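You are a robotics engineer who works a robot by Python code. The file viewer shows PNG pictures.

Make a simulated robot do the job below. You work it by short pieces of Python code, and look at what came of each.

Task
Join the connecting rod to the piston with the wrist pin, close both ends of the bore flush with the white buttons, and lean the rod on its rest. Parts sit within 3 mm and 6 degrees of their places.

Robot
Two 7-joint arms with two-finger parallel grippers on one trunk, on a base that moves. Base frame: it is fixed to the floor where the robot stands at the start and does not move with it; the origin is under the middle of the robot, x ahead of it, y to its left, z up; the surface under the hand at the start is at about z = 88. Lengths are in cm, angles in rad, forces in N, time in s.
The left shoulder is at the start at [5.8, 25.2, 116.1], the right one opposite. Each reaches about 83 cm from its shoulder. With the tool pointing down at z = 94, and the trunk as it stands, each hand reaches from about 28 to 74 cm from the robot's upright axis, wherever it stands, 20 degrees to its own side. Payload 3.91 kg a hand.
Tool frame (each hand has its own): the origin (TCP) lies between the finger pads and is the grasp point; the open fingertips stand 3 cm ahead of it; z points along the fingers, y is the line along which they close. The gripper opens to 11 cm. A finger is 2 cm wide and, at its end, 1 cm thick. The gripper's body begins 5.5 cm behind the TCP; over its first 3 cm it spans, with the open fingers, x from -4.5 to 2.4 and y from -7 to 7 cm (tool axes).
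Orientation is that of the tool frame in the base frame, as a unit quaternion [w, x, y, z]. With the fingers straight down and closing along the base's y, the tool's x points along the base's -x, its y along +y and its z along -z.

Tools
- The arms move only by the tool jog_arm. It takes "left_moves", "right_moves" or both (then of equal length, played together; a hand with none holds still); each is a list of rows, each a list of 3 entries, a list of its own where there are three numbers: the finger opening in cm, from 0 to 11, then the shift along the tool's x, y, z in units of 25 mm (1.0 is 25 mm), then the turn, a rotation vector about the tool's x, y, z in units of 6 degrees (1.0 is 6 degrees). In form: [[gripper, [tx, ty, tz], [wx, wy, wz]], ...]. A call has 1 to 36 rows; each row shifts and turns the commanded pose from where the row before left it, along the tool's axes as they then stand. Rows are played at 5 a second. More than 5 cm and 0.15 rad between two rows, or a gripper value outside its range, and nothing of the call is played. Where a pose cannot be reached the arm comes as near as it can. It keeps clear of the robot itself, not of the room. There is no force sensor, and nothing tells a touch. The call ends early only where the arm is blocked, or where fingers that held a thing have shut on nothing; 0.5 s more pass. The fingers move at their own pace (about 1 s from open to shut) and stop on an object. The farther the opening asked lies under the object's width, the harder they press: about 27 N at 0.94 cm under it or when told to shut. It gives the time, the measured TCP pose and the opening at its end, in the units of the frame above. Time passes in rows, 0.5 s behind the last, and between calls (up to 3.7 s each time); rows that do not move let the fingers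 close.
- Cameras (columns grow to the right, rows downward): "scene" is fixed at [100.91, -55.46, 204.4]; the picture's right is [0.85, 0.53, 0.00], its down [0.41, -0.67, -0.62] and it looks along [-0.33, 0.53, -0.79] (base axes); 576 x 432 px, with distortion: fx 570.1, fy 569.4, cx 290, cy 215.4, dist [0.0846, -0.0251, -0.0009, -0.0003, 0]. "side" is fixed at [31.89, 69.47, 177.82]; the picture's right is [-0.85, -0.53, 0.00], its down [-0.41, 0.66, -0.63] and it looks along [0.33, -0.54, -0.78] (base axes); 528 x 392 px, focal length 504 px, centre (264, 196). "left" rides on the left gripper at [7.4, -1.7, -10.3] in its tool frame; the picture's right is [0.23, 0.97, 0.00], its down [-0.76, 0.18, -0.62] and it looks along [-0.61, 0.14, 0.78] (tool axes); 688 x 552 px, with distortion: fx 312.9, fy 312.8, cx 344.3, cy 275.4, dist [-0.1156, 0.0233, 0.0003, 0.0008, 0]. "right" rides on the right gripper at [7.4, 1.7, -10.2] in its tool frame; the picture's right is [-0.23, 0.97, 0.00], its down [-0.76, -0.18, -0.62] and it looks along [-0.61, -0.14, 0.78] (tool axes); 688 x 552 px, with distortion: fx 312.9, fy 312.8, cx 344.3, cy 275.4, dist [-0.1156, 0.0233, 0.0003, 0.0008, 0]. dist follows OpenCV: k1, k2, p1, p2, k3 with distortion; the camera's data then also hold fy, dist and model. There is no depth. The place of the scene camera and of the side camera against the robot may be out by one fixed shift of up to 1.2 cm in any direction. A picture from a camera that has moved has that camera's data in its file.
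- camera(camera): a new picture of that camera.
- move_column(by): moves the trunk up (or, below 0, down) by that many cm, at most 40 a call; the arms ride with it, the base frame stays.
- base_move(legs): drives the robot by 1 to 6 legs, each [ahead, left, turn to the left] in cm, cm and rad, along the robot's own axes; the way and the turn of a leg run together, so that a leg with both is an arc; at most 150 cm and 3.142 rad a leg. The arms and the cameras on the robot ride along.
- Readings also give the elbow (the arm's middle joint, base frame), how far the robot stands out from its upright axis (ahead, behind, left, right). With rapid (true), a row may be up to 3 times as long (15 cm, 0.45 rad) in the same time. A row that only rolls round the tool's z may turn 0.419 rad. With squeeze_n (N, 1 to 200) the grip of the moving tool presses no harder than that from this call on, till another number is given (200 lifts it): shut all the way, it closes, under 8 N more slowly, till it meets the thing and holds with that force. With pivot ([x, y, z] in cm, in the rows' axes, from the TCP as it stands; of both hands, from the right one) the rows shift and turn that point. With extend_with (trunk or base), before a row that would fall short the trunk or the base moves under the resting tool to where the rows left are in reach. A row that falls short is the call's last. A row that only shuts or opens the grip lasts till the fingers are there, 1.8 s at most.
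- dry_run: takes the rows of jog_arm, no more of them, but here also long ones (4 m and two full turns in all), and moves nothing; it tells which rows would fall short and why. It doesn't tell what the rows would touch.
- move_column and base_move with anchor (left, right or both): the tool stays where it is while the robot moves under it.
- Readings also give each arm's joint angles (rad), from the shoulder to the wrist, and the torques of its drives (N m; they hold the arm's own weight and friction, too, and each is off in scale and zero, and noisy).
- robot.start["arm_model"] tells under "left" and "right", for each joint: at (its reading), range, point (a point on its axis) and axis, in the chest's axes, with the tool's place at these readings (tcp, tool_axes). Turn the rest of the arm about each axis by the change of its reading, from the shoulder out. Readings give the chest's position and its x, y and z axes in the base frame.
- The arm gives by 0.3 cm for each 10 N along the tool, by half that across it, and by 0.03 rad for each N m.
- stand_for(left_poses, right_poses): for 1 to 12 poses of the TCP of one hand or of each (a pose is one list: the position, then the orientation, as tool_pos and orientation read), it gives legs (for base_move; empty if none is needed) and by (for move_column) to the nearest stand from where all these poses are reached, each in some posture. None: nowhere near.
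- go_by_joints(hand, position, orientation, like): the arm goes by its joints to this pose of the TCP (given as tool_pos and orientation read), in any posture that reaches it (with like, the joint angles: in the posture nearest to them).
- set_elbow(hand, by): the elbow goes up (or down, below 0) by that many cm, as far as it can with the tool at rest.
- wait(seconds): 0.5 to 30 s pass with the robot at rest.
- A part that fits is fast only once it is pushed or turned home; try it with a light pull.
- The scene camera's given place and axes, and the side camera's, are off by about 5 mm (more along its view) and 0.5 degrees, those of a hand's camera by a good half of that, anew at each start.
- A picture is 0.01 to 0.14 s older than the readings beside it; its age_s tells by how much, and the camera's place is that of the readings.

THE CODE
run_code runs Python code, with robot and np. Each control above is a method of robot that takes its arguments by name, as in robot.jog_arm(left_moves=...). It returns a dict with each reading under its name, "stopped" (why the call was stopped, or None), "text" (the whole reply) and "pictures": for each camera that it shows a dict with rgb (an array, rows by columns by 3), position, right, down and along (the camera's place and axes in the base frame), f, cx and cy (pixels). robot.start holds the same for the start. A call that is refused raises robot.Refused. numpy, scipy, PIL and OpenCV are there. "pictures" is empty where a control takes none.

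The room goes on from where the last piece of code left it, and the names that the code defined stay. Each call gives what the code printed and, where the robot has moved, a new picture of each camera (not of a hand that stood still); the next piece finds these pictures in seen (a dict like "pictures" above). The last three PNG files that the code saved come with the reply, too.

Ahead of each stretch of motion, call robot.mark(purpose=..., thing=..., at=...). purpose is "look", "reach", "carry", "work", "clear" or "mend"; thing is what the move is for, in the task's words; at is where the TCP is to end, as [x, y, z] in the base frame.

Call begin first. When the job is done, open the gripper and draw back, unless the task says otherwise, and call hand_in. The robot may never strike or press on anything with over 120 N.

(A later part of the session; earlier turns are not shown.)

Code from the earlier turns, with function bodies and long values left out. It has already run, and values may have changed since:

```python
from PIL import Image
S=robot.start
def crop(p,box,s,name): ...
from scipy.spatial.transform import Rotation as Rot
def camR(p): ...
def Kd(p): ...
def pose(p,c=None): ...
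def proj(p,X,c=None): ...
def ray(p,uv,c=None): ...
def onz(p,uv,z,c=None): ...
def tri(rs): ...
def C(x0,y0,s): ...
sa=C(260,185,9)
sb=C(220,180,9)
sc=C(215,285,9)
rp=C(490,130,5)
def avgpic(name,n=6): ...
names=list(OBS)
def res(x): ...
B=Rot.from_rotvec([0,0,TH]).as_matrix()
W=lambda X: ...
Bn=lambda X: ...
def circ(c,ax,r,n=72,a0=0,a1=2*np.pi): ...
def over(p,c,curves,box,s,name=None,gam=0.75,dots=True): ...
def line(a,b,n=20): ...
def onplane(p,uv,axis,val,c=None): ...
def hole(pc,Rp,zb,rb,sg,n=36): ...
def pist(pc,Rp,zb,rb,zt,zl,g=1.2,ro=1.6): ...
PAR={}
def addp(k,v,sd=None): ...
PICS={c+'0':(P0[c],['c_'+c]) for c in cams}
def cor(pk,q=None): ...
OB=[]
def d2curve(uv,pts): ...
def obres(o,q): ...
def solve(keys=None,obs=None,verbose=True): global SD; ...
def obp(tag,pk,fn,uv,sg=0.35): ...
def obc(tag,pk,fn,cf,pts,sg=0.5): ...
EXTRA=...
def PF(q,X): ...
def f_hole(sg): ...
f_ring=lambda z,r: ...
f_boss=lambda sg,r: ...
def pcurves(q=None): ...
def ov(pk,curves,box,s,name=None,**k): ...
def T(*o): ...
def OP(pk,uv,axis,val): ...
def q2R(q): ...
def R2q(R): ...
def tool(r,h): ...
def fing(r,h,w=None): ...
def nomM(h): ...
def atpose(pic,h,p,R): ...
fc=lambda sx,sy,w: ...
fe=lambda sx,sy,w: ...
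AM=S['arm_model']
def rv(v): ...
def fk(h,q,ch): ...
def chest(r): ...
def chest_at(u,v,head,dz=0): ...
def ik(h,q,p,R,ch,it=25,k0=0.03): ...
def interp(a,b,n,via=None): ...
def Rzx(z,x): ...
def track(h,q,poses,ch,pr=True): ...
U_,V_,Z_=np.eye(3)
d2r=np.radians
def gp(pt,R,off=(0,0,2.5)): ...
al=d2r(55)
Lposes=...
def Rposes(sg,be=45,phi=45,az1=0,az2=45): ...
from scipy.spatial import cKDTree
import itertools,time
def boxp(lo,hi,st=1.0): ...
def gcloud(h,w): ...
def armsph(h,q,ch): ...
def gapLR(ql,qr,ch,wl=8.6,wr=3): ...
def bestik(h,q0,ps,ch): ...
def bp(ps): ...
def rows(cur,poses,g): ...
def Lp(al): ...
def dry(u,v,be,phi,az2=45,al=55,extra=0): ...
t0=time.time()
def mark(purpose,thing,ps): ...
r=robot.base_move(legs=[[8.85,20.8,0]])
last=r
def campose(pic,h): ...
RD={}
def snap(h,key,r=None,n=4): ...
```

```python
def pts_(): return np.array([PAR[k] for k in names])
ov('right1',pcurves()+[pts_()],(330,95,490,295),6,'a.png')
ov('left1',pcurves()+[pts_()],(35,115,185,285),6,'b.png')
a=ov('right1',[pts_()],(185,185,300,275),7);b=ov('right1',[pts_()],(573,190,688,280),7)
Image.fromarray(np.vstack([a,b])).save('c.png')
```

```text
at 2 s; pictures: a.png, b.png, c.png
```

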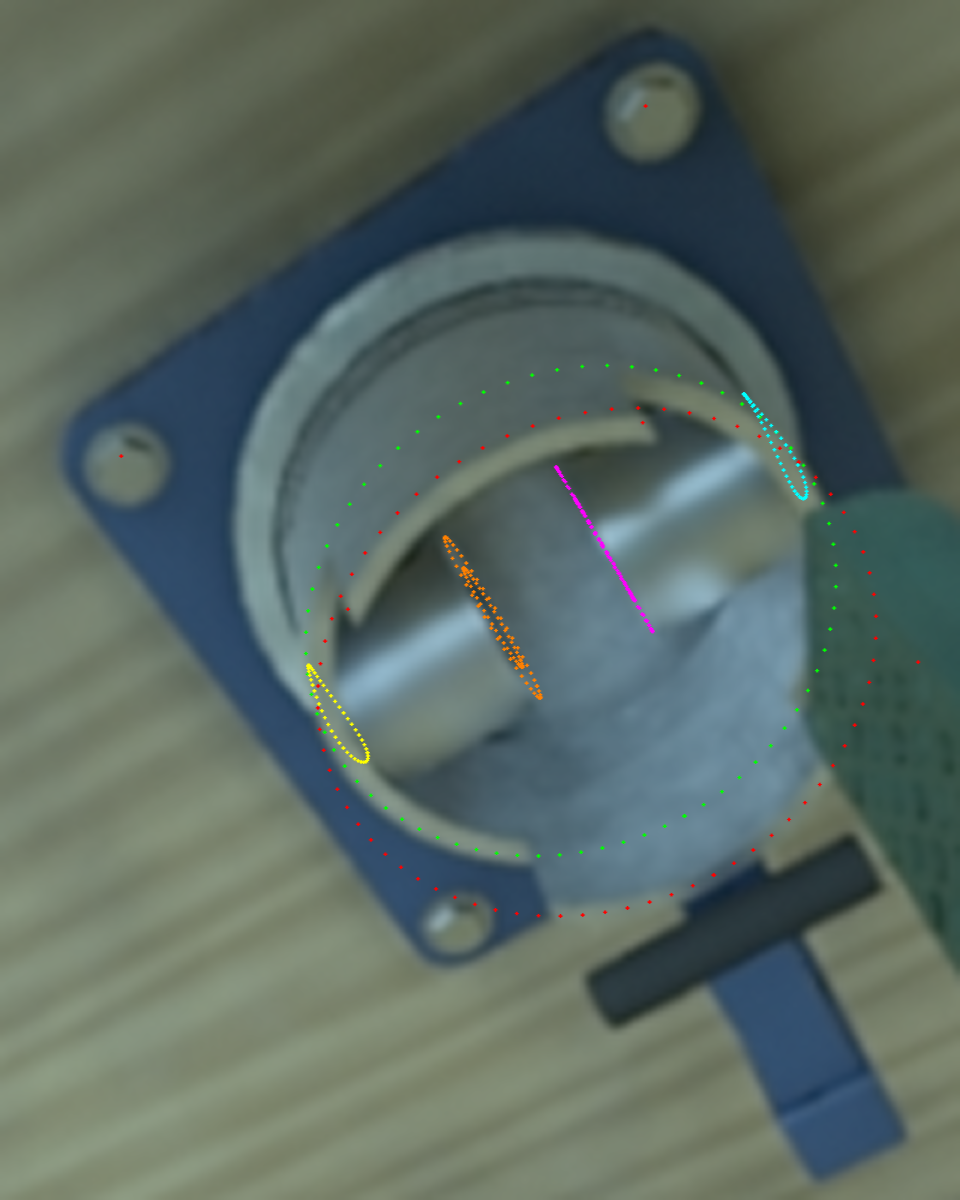

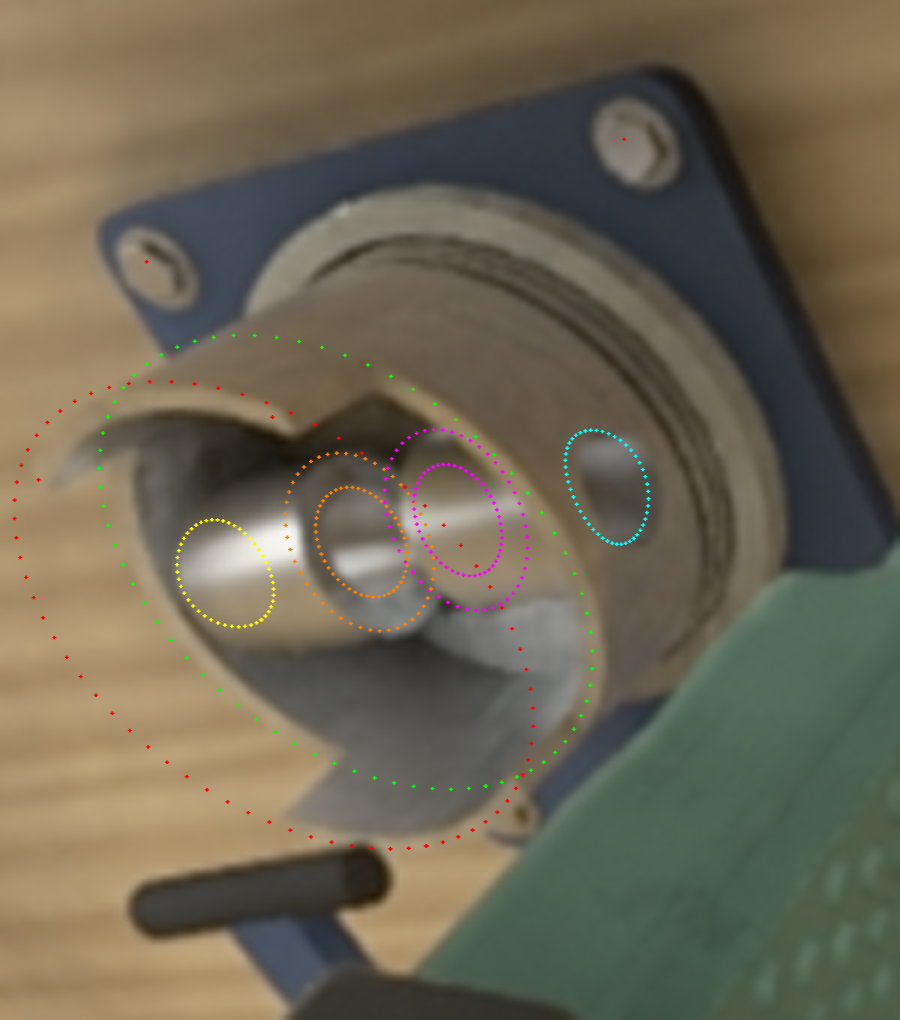

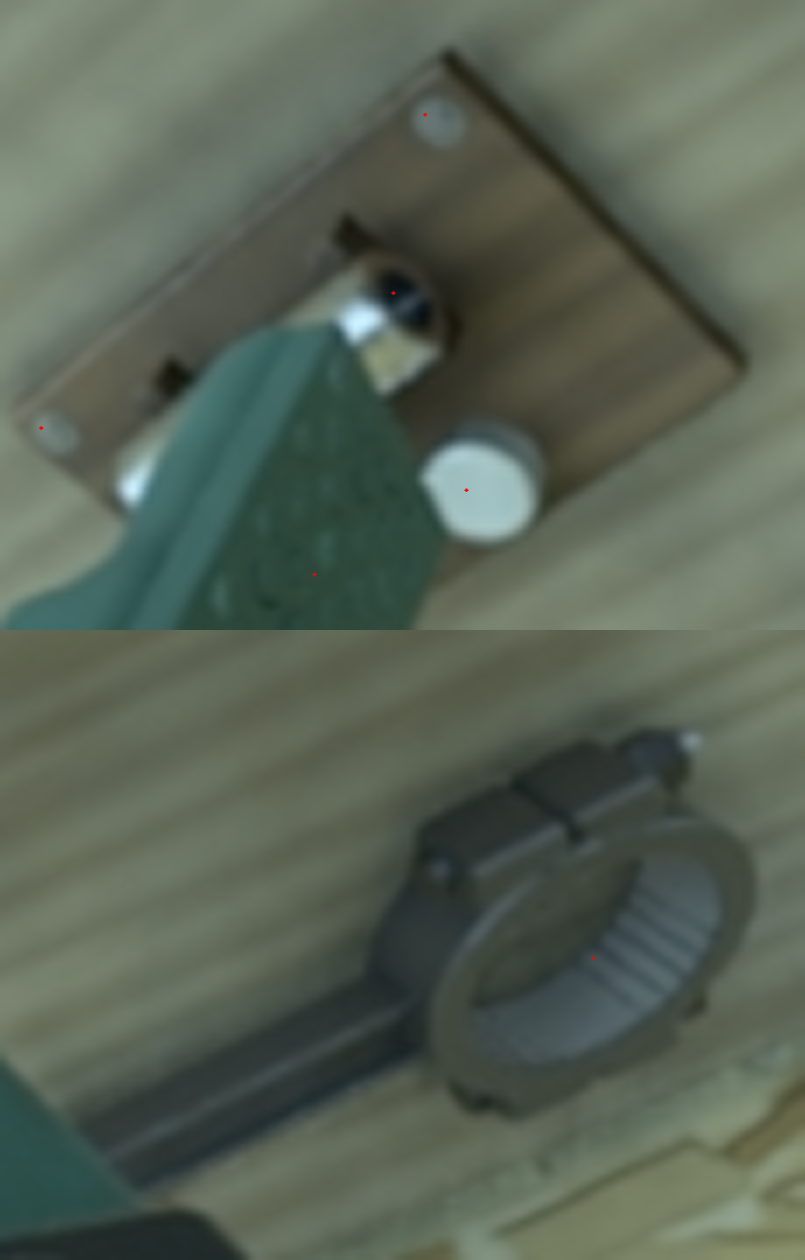

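```python
A_=C(330,95,6);B_=C(35,115,6);C_=C(185,185,7);D_=C(573,100,7)
pt=lambda k:(lambda q:q[k])
for k,uv in [('b_np',(652,112)),('b_nm',(127,464)),('sk_np',(650,422)),('sk_nm',(350,615))]: obp(k,'right1',pt(k),A_(*uv),.35 if k[0]=='b' else 1)
for k,uv in [('b_np',(636,143)),('b_nm',(157,268))]: obp(k,'left1',pt(k),B_(*uv))
for k,uv in [('t_np',(438,121)),('t_nm',(56,433)),('but1',(480,492)),('pin_p',(403,300))]: obp(k,'right1',pt(k),C_(*uv))
obp('big','right1',pt('big'),D_(593,956),.6)
obc('top','right1',f_ring('zt','Rp'),A_,[(362,560),(420,492),(490,444),(560,421),(630,416),(580,915),(660,900)])
obc('low','right1',f_ring('zl','Rp'),A_,[(650,378),(720,398),(780,440),(312,680),(340,760),(390,818),(450,852),(510,865)])
obc('bo+','right1',f_boss(1,'ro'),A_,[(590,528),(612,562)],1.5)
obc('low','left1',f_ring('zl','Rp'),B_,[(420,392),(490,445),(555,525),(598,615),(603,700),(122,540),(170,632),(240,702),(310,748)])
obc('top','left1',f_ring('zt','Rp'),B_,[(110,395),(180,386),(260,402),(330,834),(400,843),(470,828)])
obc('hole+','left1',f_hole(1),B_,[(574,470),(596,434),(635,446),(657,495),(635,545),(598,526)],.8)
obc('bo-','left1',f_boss(-1,'ro'),B_,[(300,525),(306,570),(335,612),(385,637)],.6)
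obc('bi-','left1',f_boss(-1,'rb'),B_,[(329,525),(336,565),(352,586),(385,598),(350,491)],.6)
solve(verbose=['c_left','c_right','pc','zb','Rp','rb','g','yaw','small','big','pin_p','but1','but2','b_np','t_np'])
print('rest',T(('scene0',sa(547,168)),('side0',sb(385,283)),('right0',rp(775,690)),('right1',A_(868,860)),('left1',B_(367,874))),T(('scene0',sa(520,355)),('side0',sb(422,100)),('right1',A_(601,1003)),('left1',B_(152,910))))
from scipy.interpolate import CubicSpline,PchipInterpolator
from scipy.spatial.transform import RotationSpline
def path(keys,n=None,vmax=3.2,wmax=.135,ease=True,ts=None):
    ps=np.array([k[0] for k in keys]); Rs=Rot.from_matrix([k[1] for k in keys])
    if ts is None:
        d=np.maximum(np.linalg.norm(np.diff(ps,axis=0),axis=1)/vmax,(Rs[1:]*Rs[:-1].inv()).magnitude()/wmax)+1e-3; ts=np.r_[0,np.cumsum(d)]
    ts=np.array(ts,float)/ts[-1]
    fp=PchipInterpolator(ts,ps); fr=RotationSpline(ts,Rs)
    m=n or 2
    while True:
        w=np.ones(m)
        if ease and m>=5: w[0]=w[-1]=.4; w[1]=w[-2]=.8
        s=np.r_[0,np.cumsum(w)]/w.sum(); s[-1]=1
        Pp=fp(s); Rr=fr(s)
        if n or (np.linalg.norm(np.diff(Pp,axis=0),axis=1).max()<=vmax*1.15 and (Rr[1:]*Rr[:-1].inv()).magnitude().max()<=min(.148,wmax*1.1)): break
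        m+=1
    return list(zip(Pp[1:],Rr.as_matrix()[1:]))
def fuse(k): d=RD[k]; return (d['read'][0]+d['cam'][0]+d['fk'][0])/3,Rot.from_matrix([d['read'][1],d['cam'][1],d['fk'][1]]).mean().as_matrix()
CMD={'left':fuse('left1'),'right':fuse('right1')}; G={'left':11,'right':11}
dv=PAR['big']-PAR['small']; rodyaw=np.arctan2(-dv[0],dv[1]); print(rodyaw)
RLp=rv([0,0,rodyaw])@Rzx([0,-np.sin(al),-np.cos(al)],-V_)
Lpre=gp([89.2,20.5,95.5],RLp)
RP=Rzx([0,1,-1],-V_)
Rpre=gp([53.1,-37.5,96.0],RP)
r0=CMD['right']; tilt=Rot.from_matrix(RP@(rv([0,0,-d2r(248)])@r0[1]).T).as_rotvec()
rk=[(r0[0]+(Rpre[0]-r0[0])*np.array([s,s**.8,s**1.6]),rv(tilt*s*s)@rv([0,0,-d2r(248)*s])@r0[1]) for s in np.linspace(0,1,9)]
pr=path(rk); print(len(pr))
l0=CMD['left']; lm=interp(l0,Lpre,2)[0]; lm=(lm[0]+[0,0,3],lm[1])
pl=path([l0,lm,Lpre],n=len(pr))
def check(h,poses,w,r=None):
    r=r or last; q=r[h+'_joint angles']; ch=chest(r); um=0; zm=999; rg=np.array(AM[h]['range']); mm=9; dm=99
    for p,R in poses:
        q,e=ik(h,q,p,R,ch); g=gcloud(h,w)@R.T+p; _,_,c,rr=armsph(h,q,ch)
        um=max(um,g[:,0].max(),(c[:,0]+rr).max()); zm=min(zm,g[:,2].min(),(c[:,2]-rr).min()); mm=min(mm,np.minimum(q-rg[:,0],rg[:,1]-q).min())
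        dm=min(dm,FIX.query(g)[0].min(),(FIX.query(c)[0]-rr).min())
    print(h,'umax %.1f zmin %.1f jmarg %.2f fixture %.1f'%(um,zm,mm,dm),np.round(q,2))
pc=PAR['pc']
FIX=cKDTree(np.vstack([circ([*pc,z],Z_,5) for z in np.arange(89,95.6,.5)]+[c_[np.abs(c_[:,1]-pc[1])<3] for c_ in [circ([*pc,z],Z_,5) for z in (96.5,97.5)]]+[boxp([64.5,-10.5,100.5],[65.5,-4.6,101.6],.5),boxp([65,-8.3,100.3],[70.6,-6.7,102.3],.5),boxp([69,-8.3,89],[70.6,-6.7,102.3],.5)]))
check('left',pl,10.4);check('right',pr,4)
print(robot.dry_run(left_moves=rows(l0,pl,10.4),right_moves=rows(r0,pr,4))['text'])
```

```text
rms 0.6445583583413144
c_left [ 0.178 -0.052 -0.016  0.001 -0.004  0.002] +- [0.021 0.043 0.122 0.002 0.001 0.001]
c_right [-0.127  0.134  0.21   0.005  0.002 -0.007] +- [0.021 0.044 0.12  0.002 0.001 0.001]
pc [62.012 -7.59 ] +- [0.123 0.078]
zb [92.991] +- [0.184]
Rp [5.013] +- [0.019]
rb [1.147] +- [0.025]
g [1.252] +- [0.022]
yaw [0.013] +- [0.008]
small [91.618  5.791 90.259] +- [0.227 0.117 0.232]
big [90.876 20.299 90.194] +- [0.227 0.133 0.231]
pin_p [ 53.335 -29.821  90.801] +- [0.128 0.188 0.253]
but1 [ 57.766 -32.507  90.032] +- [0.131 0.136 0.193]
but2 [ 57.348 -36.919  90.032] +- [0.134 0.148 0.193]
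b_np [56.303 -1.455 88.989] +- [0.117 0.076 0.19 ]
t_np [ 51.395 -27.494  88.994] +- [0.116 0.118 0.194]
rest (array([ 65.184,  -5.077, 101.282]), [0.06, 0.04, 0.08, 0.03, 0.03]) (array([ 65.362, -10.511, 100.858]), [0.31, 0.11, 0.39, 0.13])
0.0510997840689926
32
left umax 96.1 zmin 94.4 jmarg 0.11 fixture 23.0 [ 1.61  0.87 -1.12  1.07  2.16 -1.11  1.94]
right umax 63.5 zmin 94.9 jmarg 0.13 fixture 16.9 [ 1.97  0.87 -1.71  0.93 -0.75  1.7   1.24]
every row is in reach
at 2 s; pictures: scene, side
```

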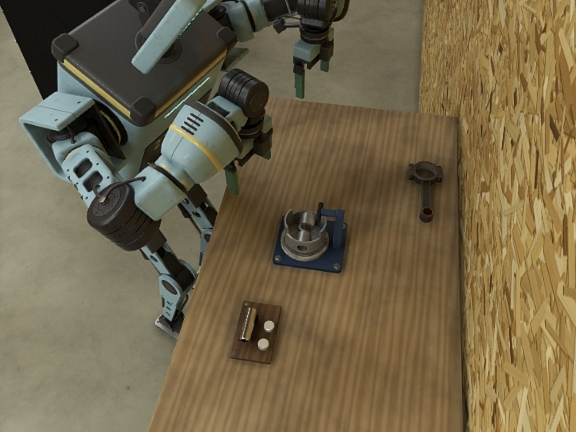

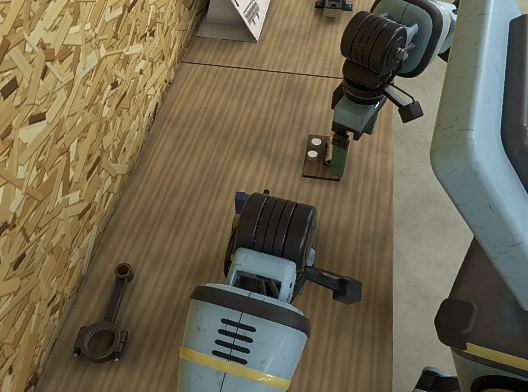

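```python
def go(left=None,right=None,gl=None,gr=None,**kw):
    global last
    a={}
    for h,ps,g in (('left',left,gl),('right',right,gr)):
        if ps is not None:
            g=G[h] if g is None else g
            a[h+'_moves']=rows(CMD[h],ps,g)
    r=robot.jog_arm(**a,**kw); last=r
    for h,ps,g in (('left',left,gl),('right',right,gr)):
        if ps is not None: CMD[h]=ps[-1]; G[h]=a[h+'_moves'][-1][0]
    print('t',r['clock'],'stopped',r['stopped'],'chest',r['chest position'],r['trunk travel left (down, up)'])
    for h in ('left','right'):
        p,R=tool(r,h); pf,Rf=fk(h,r[h+'_joint angles'],chest(r))[:2]
        print(h,'w',r[h+'_gripper_width'],'read-cmd',p-CMD[h][0],Rot.from_matrix(R@CMD[h][1].T).as_rotvec(),'fk-cmd',pf-CMD[h][0],Rot.from_matrix(Rf@CMD[h][1].T).as_rotvec(),'\n   q',r[h+'_joint angles'],'tau',r[h+'_joint torques'])
    LOG.append((r,dict(CMD)))
    return r
LOG=[]
mark('reach','connecting rod and wrist pin',Lpre)
n=len(pl)
r=go(pl,pr,gl=[11]*(n//2)+[10.4]*(n-n//2),gr=[11]*8+list(np.linspace(10.5,3,16))+[3]*(n-24))
print(r['text'])
snap('left','left2');snap('right','right2')
```

```text
t 9.2 stopped None chest [12.81, 20.74, 116.86] [-42.2, 9.2]
left w 10.4 read-cmd [-0.157 -0.195  0.006] [ 0.002  0.002 -0.002] fk-cmd [-0.079 -0.216  0.287] [ 0.    -0.    -0.001] 
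   q [1.765, 0.906, -1.41, 1.079, 2.361, -1.033, 1.866] tau [13.26, 2.78, 6.93, 1.13, 0.7, 0.44, -0.02]
right w 3.06 read-cmd [-0.161 -0.122 -0.168] [ 0.005  0.003 -0.   ] fk-cmd [-0.088 -0.035  0.   ] [0.004 0.004 0.001] 
   q [2.1, 0.845, -1.981, 0.934, -0.578, 1.646, 1.175] tau [16.25, -1.38, 7.3, -2.46, 0.42, 0.17, -0.03]
clock: 9.2
left_tool_pos: [74.09, 54.04, 96.94]
left_orientation: [0.249, 0.748, -0.478, 0.388]
left_gripper_width: 10.4
left_joint angles: [1.765, 0.906, -1.41, 1.079, 2.361, -1.033, 1.866]
left_joint torques: [13.26, 2.78, 6.93, 1.13, 0.7, 0.44, -0.02]
left_elbow: [36.93, 70.14, 110.98]
right_tool_pos: [63.84, -16.69, 97.6]
right_orientation: [-0.214, 0.765, -0.517, -0.32]
right_gripper_width: 3.06
right_joint angles: [2.1, 0.845, -1.981, 0.934, -0.578, 1.646, 1.175]
right_joint torques: [16.25, -1.38, 7.3, -2.46, 0.42, 0.17, -0.03]
right_elbow: [38.83, -27.38, 117.01]
left joints allow a turn about the tool's z of: [4.887, -1.222]
right joints allow a turn about the tool's z of: [1.92, -4.363]
trunk travel left (down, up): [-42.2, 9.2]
robot x, y, heading: [8.69, 20.75, -0.002]
stands out: [72.2, 28.2, 57.3, 58.0]
chest position: [12.81, 20.74, 116.86]
chest axes: [[0.9097, -0.0001, -0.4152], [0.0002, 1.0, 0.0], [0.4152, -0.0001, 0.9097]]
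left2 read [88.939 22.35  96.94 ] cam-read [-0.017  0.047  0.151] [0.001 0.001 0.   ] fk-read [ 0.078 -0.021  0.281] [-0.002 -0.002  0.001]
right2 read [ 52.939 -39.39   97.6  ] cam-read [-0.002  0.266  0.212] [ 0.002  0.001 -0.002] fk-read [0.073 0.086 0.168] [-0.001  0.     0.001]
at 9 s; pictures: scene, right, left, side
```

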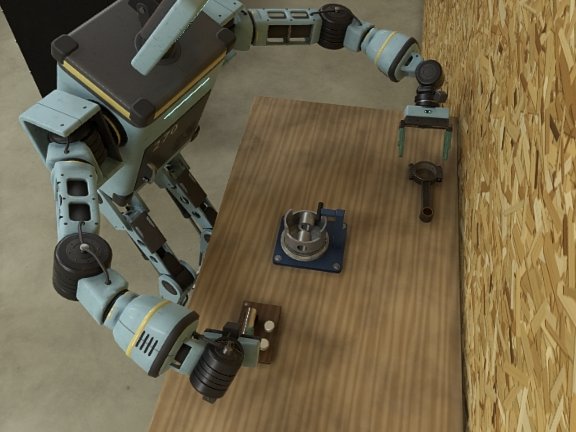

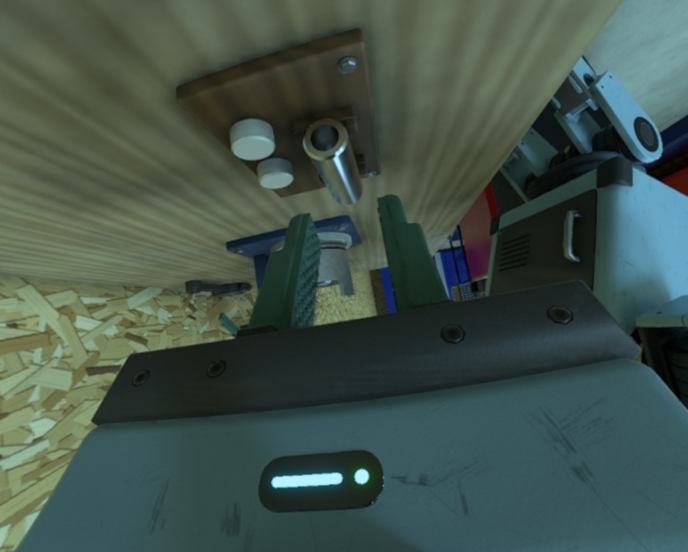

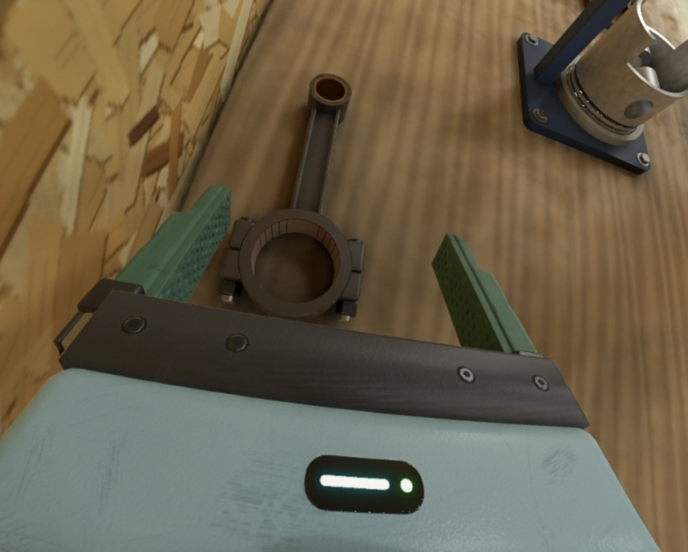

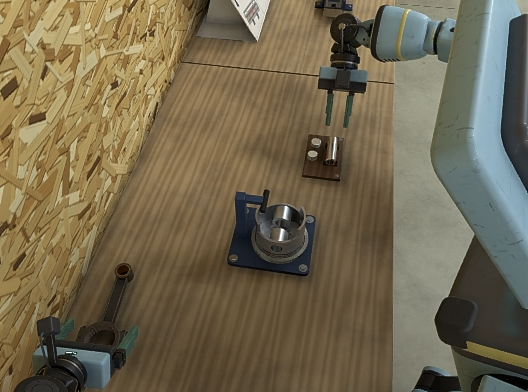

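```python
def refuse(k,h):
    pm,Rm=fuse(k); RD[k]['pose']=(pm,Rm); PICS[k]=(atpose(PICS[k][0],h,pm,Rm),PICS[k][1])
for k in ['left1','left2']: refuse(k,'left')
for k in ['right1','right2']: refuse(k,'right')
ov('left2',[pts_()],(205,60,385,330),5,'a.png')
ov('right2',[pts_()],(215,45,415,245),6,'b.png')
ov('left2',pcurves()+[pts_()],(508,0,688,180),6,'c.png');
```

```text
at 9 s; pictures: a.png, b.png, c.png
```

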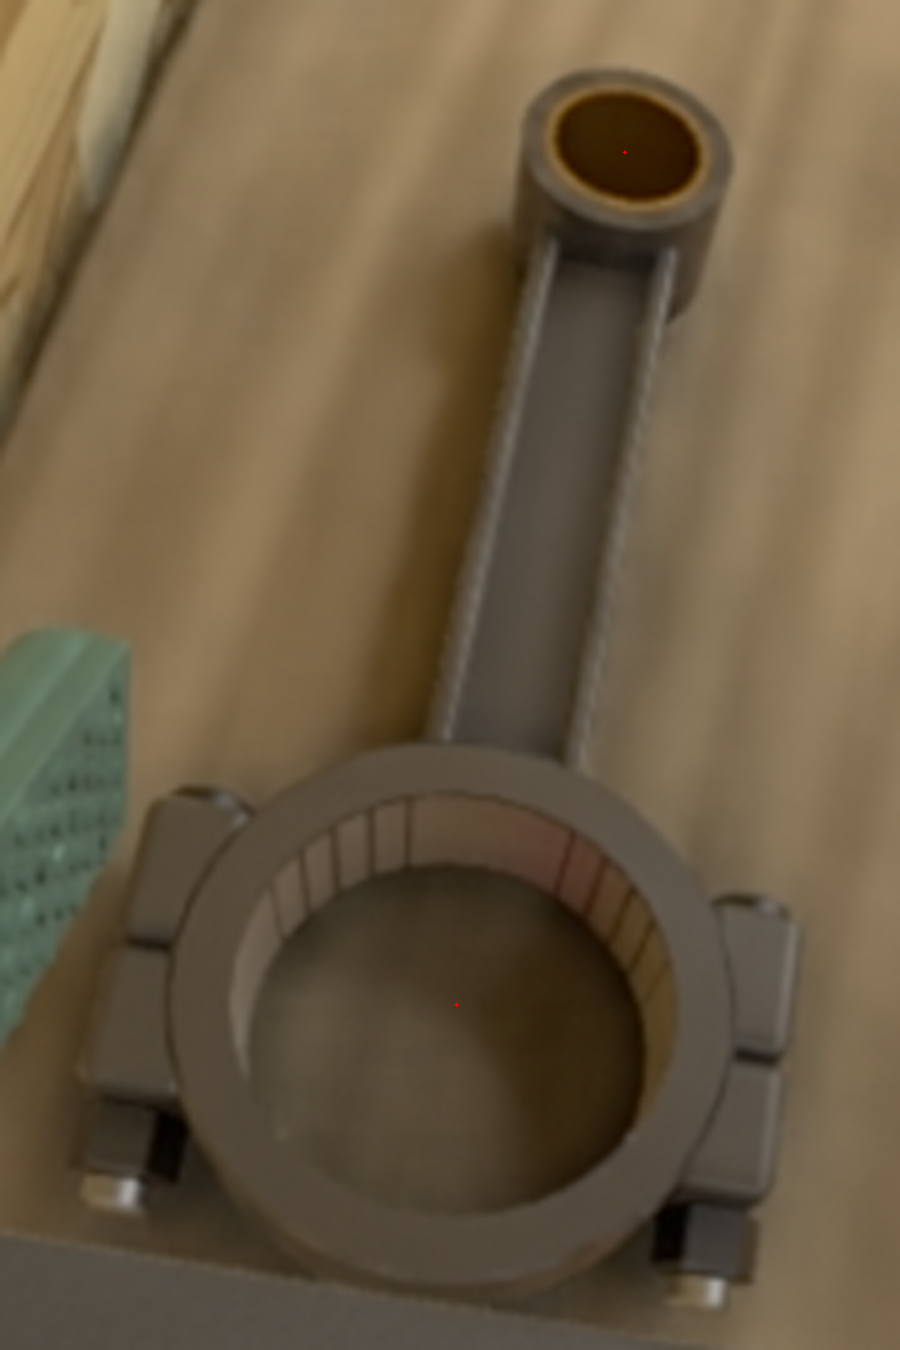

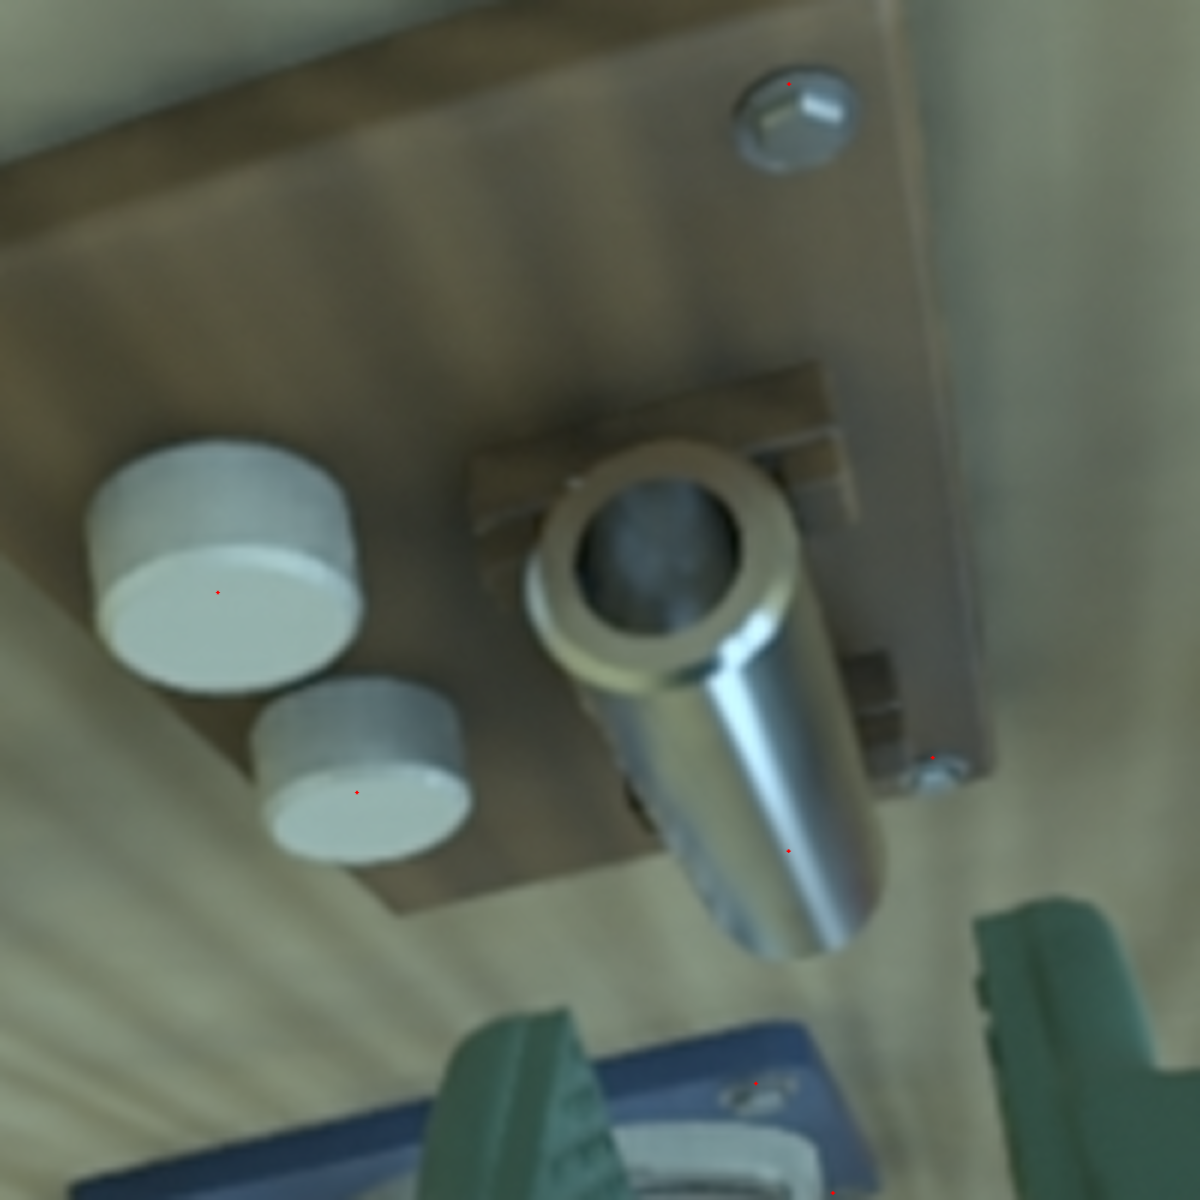

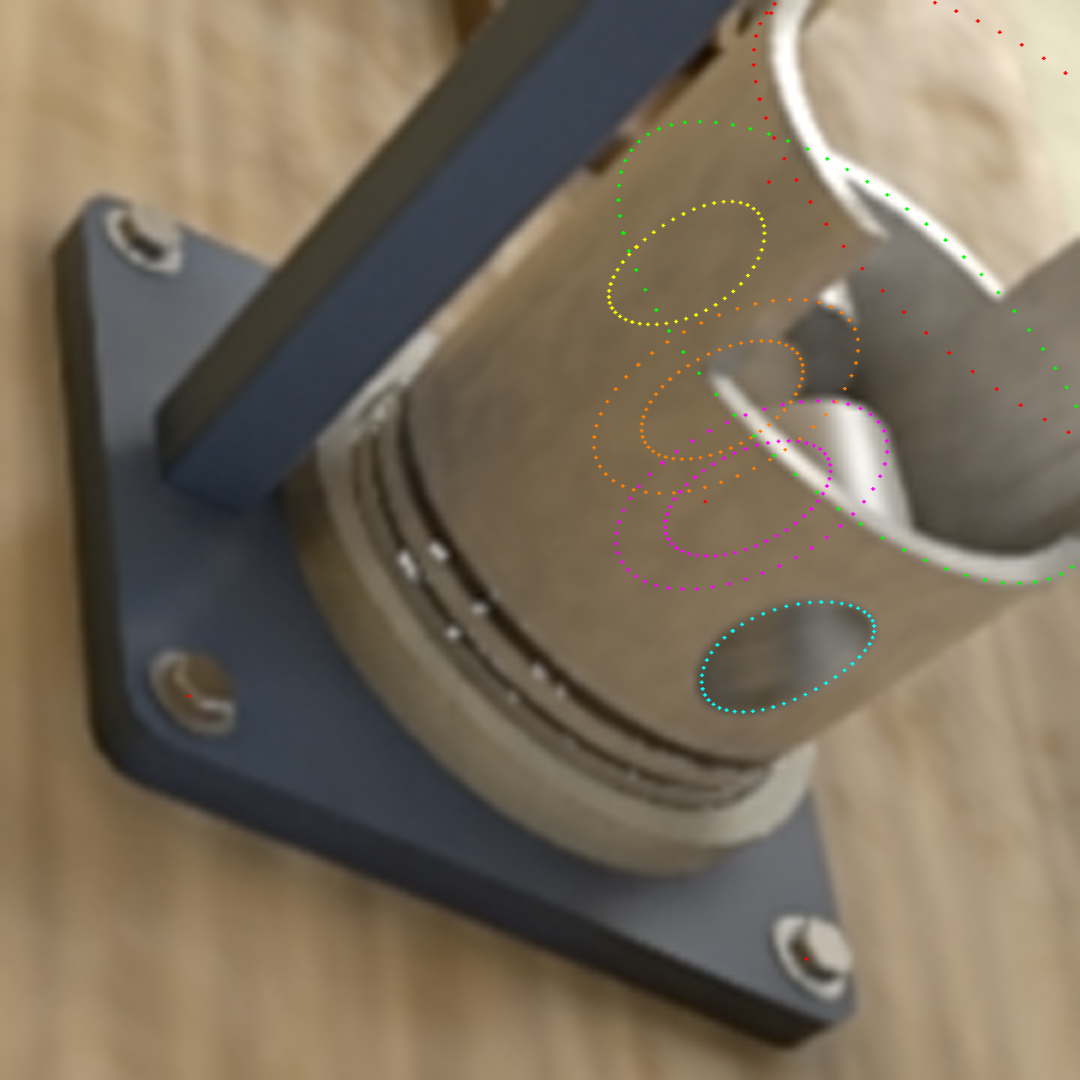

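```python
A_=C(205,60,5);B_=C(215,45,6);C_=C(508,0,6)
addp('rr',[1.14,1.6,2.75,3.5,2.25],[.2,.3,.3,.3,.3]) # eye, small outer, big inner, big outer, thickness
fs=lambda i:(lambda q:circ(q['small'],Z_,q['rr'][i],49)); fb=lambda i,lo=0:(lambda q:circ(q['big']-Z_*lo*q['rr'][4],Z_,q['rr'][i],97))
obc('eye','left2',fs(0),A_,[(555,137),(572,104),(620,92),(672,108),(700,152),(682,187),(635,200),(580,180)],.4)
obc('so','left2',fs(1),A_,[(523,135),(550,88),(615,69),(690,92),(732,160),(705,210),(635,228),(560,200)],.5)
obc('bi','left2',fb(2),A_,[(231,1000),(272,877),(365,810),(460,791),(575,828),(660,925),(678,1030),(630,1140),(540,1200),(440,1215),(330,1185),(255,1100)],.4)
obc('bo','left2',fb(3),A_,[(168,990),(205,872),(310,778),(440,742),(600,780),(700,885),(735,1020),(690,1155),(190,1105)],.4)
obc('bil','left2',fb(2,1),A_,[(248,1020),(285,937),(370,876),(450,864),(555,895),(620,960),(645,1050)],.5)
obp('b_fp','left2',pt('b_fp'),C_(194,691));obp('b_np','left2',pt('b_np'),C_(813,955))
obc('hole+','left2',f_hole(1),C_,[(699,678),(728,632),(790,603),(850,603),(875,632),(845,675),(790,705),(730,713)])
obc('low','left2',f_ring('zl','Rp'),C_,[(712,388),(780,460),(860,525),(940,570),(1020,583),(880,180),(950,235),(995,283)])
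obc('top','left2',f_ring('zt','Rp'),C_,[(770,40),(780,105),(815,170),(865,228)])
obc('bo+','left2',f_boss(1,'ro'),C_,[(800,403),(835,399),(870,412)])
addp('pin_m',[53.3,-37.2,91]); addp('pr',[.66,1.1,.15,7.4],[.1,.05,.05,.2]); addp('br',[1.13,1.2,.12],[.1,.1,.05])
EXTRA+=[lambda q:(q['pin_m'][2]-q['pin_p'][2])/.02,lambda q:(np.linalg.norm(q['pin_m']-q['pin_p'])-q['pr'][3])/.01]
def fpin(end,i):
    def f(q):
        a=q['pin_p']-q['pin_m']; a=a/np.linalg.norm(a); c=q['pin_m']+a*q['pr'][2]*i if end<0 else q['pin_p']-a*q['pr'][2]*i
        return circ(c,a,q['pr'][i],49)
    return f
obc('pi','right2',fpin(-1,0),B_,[(577,565),(600,505),(665,477),(722,498),(741,548),(718,605),(655,634),(600,618)],.4)
obc('po','right2',fpin(-1,1),B_,[(525,590),(545,650),(630,697),(720,680),(785,615),(803,550)],.5)
obc('po2','right2',fpin(1,1),B_,[(735,942),(790,961),(845,945),(880,900)],.5)
obp('pin_m','scene0',pt('pin_m'),sc(262,500),.6)
fbut=lambda k,top:(lambda q:circ(q[k]-Z_*(q['br'][2] if top==1 else 0 if top==2 else q['br'][1]-q['br'][2]),Z_,q['br'][0]-(q['br'][2] if top==2 else 0),49))
obc('b2t','right2',fbut('but2',1),B_,[(97,620),(130,573),(200,548),(270,544),(335,566),(364,605)],.5)
obc('b2tt','right2',fbut('but2',2),B_,[(160,680),(220,691),(290,677),(230,563),(160,580)],.6)
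obc('b2b','right2',fbut('but2',0),B_,[(90,510),(140,460),(220,438),(300,452),(345,495)],.5)
obc('b1t','right2',fbut('but1',1),B_,[(262,820),(300,780),(370,762),(440,770),(471,798)],.5)
obc('b1tt','right2',fbut('but1',2),B_,[(310,858),(360,863),(420,849)],.6)
obc('b1b','right2',fbut('but1',0),B_,[(253,735),(290,695),(370,676),(435,688),(460,715)],.5)
obp('t_nm','right2',pt('t_nm'),B_(797,121),.6);obp('t_np','right2',pt('t_np'),B_(937,773),.6);obp('b_nm','right2',pt('b_nm'),B_(758,1093),.6)
obp('tip','right2T',fc(1,-1,3.04),B_(568,1006),.7);obp('tip','right2T',fc(1,1,3.04),B_(973,917),.7)
solve(verbose=['c_left','c_right','n_left2','n_right2','pc','zb','Rp','rb','g','yaw','small','big','rr','pin_p','pin_m','pr','br','but1','but2','b_np','t_np','ft'])
for o in OB[-26:]: print(o[0],o[1],np.round(obres(o,PAR),1))
zr=PAR['big'][2]
dv=PAR['big']-PAR['small']; rodyaw=np.arctan2(-dv[0],dv[1]); Ry=rv([0,0,rodyaw]); print('yaw',rodyaw,np.linalg.norm(dv))
for uv in [(155,805),(128,938),(88,1085),(797,925),(785,1055),(770,1195)]: print('lug',Ry.T@(OP('left2',A_(*uv),2,zr-.3)-PAR['big']))
print('back edge',OP('left2',A_(195,10),2,zr-2.25),OP('left2',A_(0,410),2,zr-2.25))
print('cradle',OP('right2',B_(815,362),2,89.0),OP('right2',B_(472,460),2,89.0))
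v0=OP('right2',B_(815,362),2,89.0)[1]; print([OP('right2',B_(*uv),1,v0) for uv in [(835,428),(840,475)]])
```

```text
rms 0.6807856979390589
c_left [ 0.184 -0.056 -0.162  0.002 -0.004  0.002] +- [0.018 0.034 0.073 0.002 0.001 0.001]
c_right [-0.13   0.134  0.065  0.006  0.002 -0.008] +- [0.019 0.034 0.073 0.002 0.001 0.001]
n_left2 [ 0.04  -0.018  0.003  0.001  0.     0.002] +- [0.074 0.067 0.067 0.002 0.002 0.001]
n_right2 [-0.008 -0.063 -0.004 -0.001  0.    -0.001] +- [0.061 0.072 0.072 0.002 0.002 0.002]
pc [61.961 -7.584] +- [0.051 0.053]
zb [93.082] +- [0.077]
Rp [5.019] +- [0.013]
rb [1.172] +- [0.016]
g [1.256] +- [0.02]
yaw [0.006] +- [0.006]
small [91.575  5.809 90.454] +- [0.074 0.085 0.097]
big [90.848 20.28  90.402] +- [0.074 0.073 0.117]
rr [1.158 1.681 2.809 3.547 2.38 ] +- [0.015 0.019 0.018 0.023 0.06 ]
pin_p [ 53.296 -29.808  90.96 ] +- [0.06  0.079 0.078]
pin_m [ 53.295 -37.341  90.96 ] +- [0.057 0.093 0.08 ]
pr [0.719 1.209 0.155 7.533] +- [0.009 0.017 0.033 0.083]
br [1.188 1.248 0.113] +- [0.011 0.032 0.016]
but1 [ 57.707 -32.451  90.274] +- [0.06  0.075 0.073]
but2 [ 57.29  -36.859  90.273] +- [0.059 0.073 0.073]
b_np [56.265 -1.436 89.175] +- [0.056 0.057 0.078]
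t_np [ 51.364 -27.475  89.151] +- [0.06  0.068 0.077]
ft [0.978 0.082 3.002] +- [0.009 0.025 0.038]
eye left2 [ 0.1  0.1 -0.1  0.2  0.  -0.3 -0.1 -0. ]
so left2 [-0.1 -0.6 -0.2  0.2  0.   0.   0.4  0.3]
bi left2 [-0.3  0.  -0.4  0.3 -0.  -0.   0.2  0.2 -0.4 -0.2  1.   0.1]
bo left2 [ 0.2  0.1 -0.6 -0.1  0.7  0.1  0.2 -0.2 -0.2]
bil left2 [ 0.2  0.3  0.2 -0.1 -0.1 -0.1 -0.6]
b_fp left2 [0. 0.]
b_np left2 [-0.2  0.3]
hole+ left2 [-0.3 -0.1 -0.2 -0.1  0.3 -0.4 -0.4 -0.2]
low left2 [ 0.5  0.4  0.5  0.8 -0.1  0.6  0.3 -0.2]
top left2 [-0.   0.2 -0.3 -1.6]
bo+ left2 [-0.3  0.2 -0.2]
pi right2 [ 0.3 -0.2 -0.1 -0.1  0.1 -0.1  0.  -0. ]
po right2 [-0.  -0.4 -0.1 -0.1  0.2 -0.1]
po2 right2 [ 0.4 -0.1 -0.3  0.3]
pin_m scene0 [0.4 0.4]
b2t right2 [ 0.3 -0.1 -0.2  0.2  0.1  0.1]
b2tt right2 [ 0.2  0.3 -0.3 -0.  -0.2]
b2b right2 [-0.1 -0.4  0.3  0.3 -0.3]
b1t right2 [ 0.1 -0.   0.1 -0.  -0.2]
b1tt right2 [ 0.3  0.4 -0. ]
b1b right2 [-0.2 -0.2  0.1  0.1  0.1]
t_nm right2 [0.1 0. ]
t_np right2 [-0.1  0.2]
b_nm right2 [0.2 0.1]
tip right2T [ 0.1 -0.2]
tip right2T [-0.4 -0.1]
yaw 0.05020519724382813 14.489092562039025
lug [ 4.298 -1.9   -0.3  ]
lug [ 4.201 -0.057 -0.3  ]
lug [ 4.233  1.89  -0.3  ]
lug [-4.262 -1.977 -0.3  ]
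lug [-4.313 -0.128 -0.3  ]
lug [-4.339  1.764 -0.3  ]
back edge [99.728  2.81  88.152] [99.964 11.98  88.152]
cradle [ 51.697 -36.573  89.   ] [ 54.948 -36.482  89.   ]
[array([ 51.641, -36.573,  89.699]), array([ 51.681, -36.573,  90.165])]
at 9 s; pictures: none, as the robot has not moved
```

```python
def actual(k,h):
    R,t=pose(PICS[k][0],PAR['n_'+k]); t0_,M=nomM(h); Rt=(R@B).T@M; return Bn(t)-Rt@t0_,Rt
for k,h in [('left2','left'),('right2','right')]:
    a=actual(k,h); print(h,a[0]-CMD[h][0],Rot.from_matrix(a[1]@CMD[h][1].T).as_rotvec())
zt_=89.07
c0=OP('right2',B_(815,362),2,zt_); top=OP('right2',B_(840,475),1,c0[1]); print(c0,top,OP('right2',B_(858,520),2,top[2]))
c1=OP('right2',B_(890,650),2,zt_); print(c1,OP('right2',B_(903,742),1,c1[1]))
print(OP('right0',(345+530/12,235+70/12),2,top[2]),OP('right0',(345+580/12,235+55/12),2,top[2]),OP('right0',(345+135/12,235+320/12),2,top[2]),OP('right0',(345+185/12,235+295/12),2,top[2]))
RLp=Ry@Rzx([0,-np.sin(al),-np.cos(al)],-V_)
big=PAR['big'].copy()
Lg=gp(np.r_[(big+Ry@[0,-1.1,0])[:2],88.45],RLp,(-1,0,3))
Rg=gp([53.295,-35.05,90.0],RP,(1,0,3))
for ps,h,w in [(Lg,'left',10.2),(Rg,'right',3.2)]:
    g=gcloud(h,w)@ps[1].T+ps[0]; print(h,g.min(0),g.max(0))
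def fcurves(ps,w):
    out=[]
    for sg in (1,-1):
        y=sg*w/2; L=np.r_[line([1,y,-1],[1,y,3],13),line([1,y,3],[-1,y,3],9),line([-1,y,3],[-1,y,-1],13),line([1,y,3],[1,y+sg,3],5),line([-1,y,3],[-1,y+sg,3],5)]
        out.append(L@ps[1].T+ps[0])
    return out
ov('right0',fcurves(Rg,2.4),(345,235,425,305),12,'a.png');ov('left2',fcurves(Lg,8.6),(205,180,385,330),5,'b.png');
```

```text
left [-0.173 -0.199  0.155] [ 0.003  0.002 -0.001]
right [-0.139 -0.017 -0.111] [ 0.005  0.005 -0.001]
[ 51.695 -36.671  89.07 ] [ 51.68  -36.671  90.227] [ 51.615 -35.893  90.227]
[ 51.613 -31.066  89.07 ] [ 51.677 -31.066  90.235]
[ 51.269 -30.907  90.227] [ 51.433 -30.318  90.227] [ 51.571 -36.767  90.227] [ 51.616 -36.052  90.227]
left [83.386 17.73  88.45 ] [ 97.757  35.827 108.317]
right [ 47.495 -54.495  90.   ] [ 59.095 -33.636 106.263]
at 9 s; pictures: a.png, b.png
```

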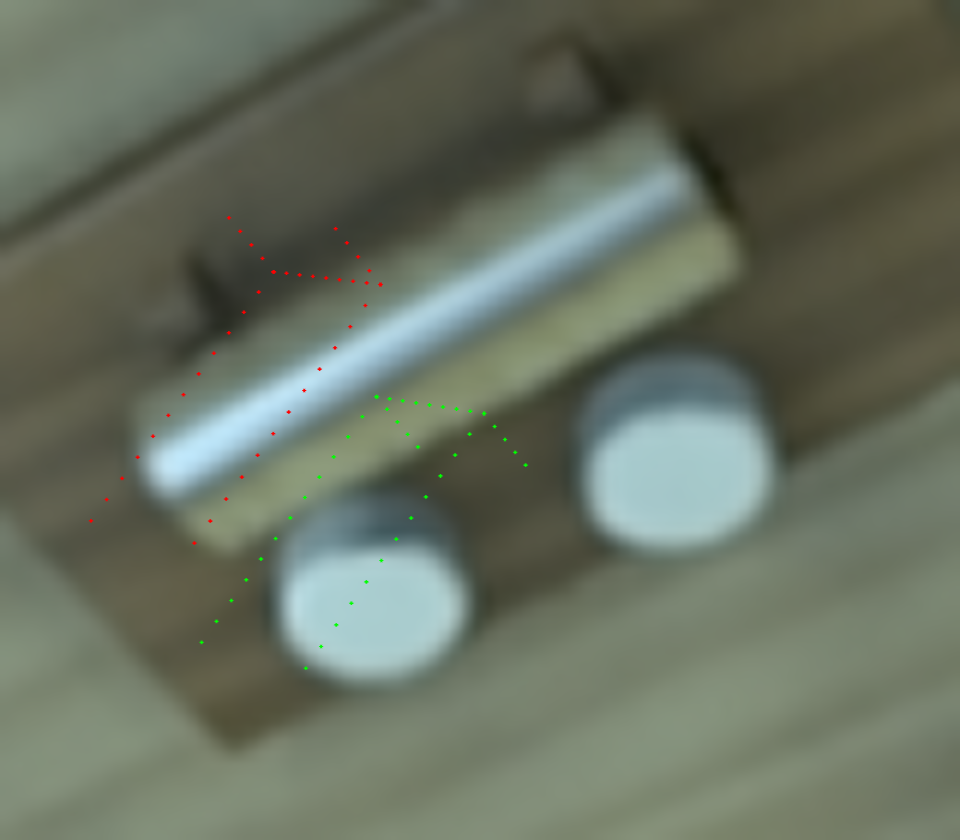

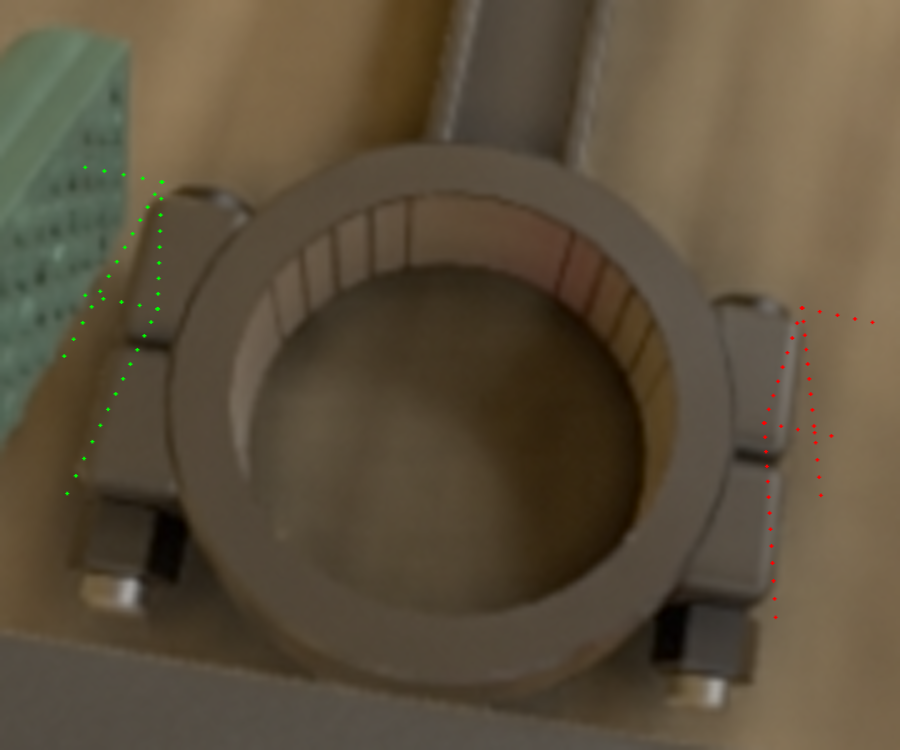

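```python
CMD['left']=actual('left2','left'); CMD['right']=actual('right2','right')
Rg=gp([53.295,-35.3,90.1],RP,(1,0,3))
pl=path([CMD['left'],(Lg[0]+[-.15,.2,3],Lg[1]),Lg],n=7,ts=[0,4,7]); pr=path([CMD['right'],(Rg[0]+[0,-.3,2.6],Rg[1]),Rg],n=7,ts=[0,4,7])
mark('reach','connecting rod and wrist pin',Lg)
r=go(pl,pr,gl=10.4,gr=3.5)
def snap2(h,k):
    snap(h,k); refuse(k,h); RD[k]['cmd']=CMD[h]
snap2('left','left3');snap2('right','right3')
def rodc(q=None):
    q=q or PAR; return [fs(0)(q),fs(1)(q),fb(2)(q),fb(3)(q)]
def trayc(q=None):
    q=q or PAR; return [fpin(-1,0)(q),fpin(-1,1)(q),fpin(1,1)(q),np.r_[fbut('but1',1)(q),fbut('but2',1)(q)],pts_()]
ov('left3',rodc(),(210,0,480,350),4,'a.png');ov('right3',trayc()+pcurves()[3:4],(190,110,440,290),5,'b.png');
```

```text
t 11.2 stopped None chest [12.75, 20.74, 116.83] [-42.2, 9.2]
left w 10.4 read-cmd [ 0.184  0.123 -0.08 ] [ 0.005  0.    -0.003] fk-cmd [ 0.085  0.18  -0.203] [ 0.001  0.001 -0.   ] 
   q [1.658, 0.754, -1.363, 0.82, 2.381, -1.065, 1.702] tau [13.55, 2.74, 5.82, 1.07, 0.77, 0.19, -0.1]
right w 3.55 read-cmd [-0.05  -0.157  0.052] [-0.002 -0.005  0.002] fk-cmd [-0.019 -0.122  0.019] [-0.004 -0.006  0.001] 
   q [2.037, 0.845, -2.009, 1.023, -0.572, 1.504, 1.157] tau [16.91, -1.81, 7.35, -2.48, 0.47, 0.15, -0.05]
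left3 read [90.992 21.186 90.91 ] cam-read [-0.181 -0.048 -0.106] [-0.     0.002  0.003] fk-read [-0.099  0.057 -0.123] [-0.004  0.     0.003]
right3 read [ 53.245 -36.871  92.98 ] cam-read [0.168 0.355 0.068] [-0.     0.001 -0.004] fk-read [ 0.03   0.034 -0.032] [-0.002 -0.001 -0.001]
at 11 s; pictures: scene, right, left, side, a.png, b.png
```

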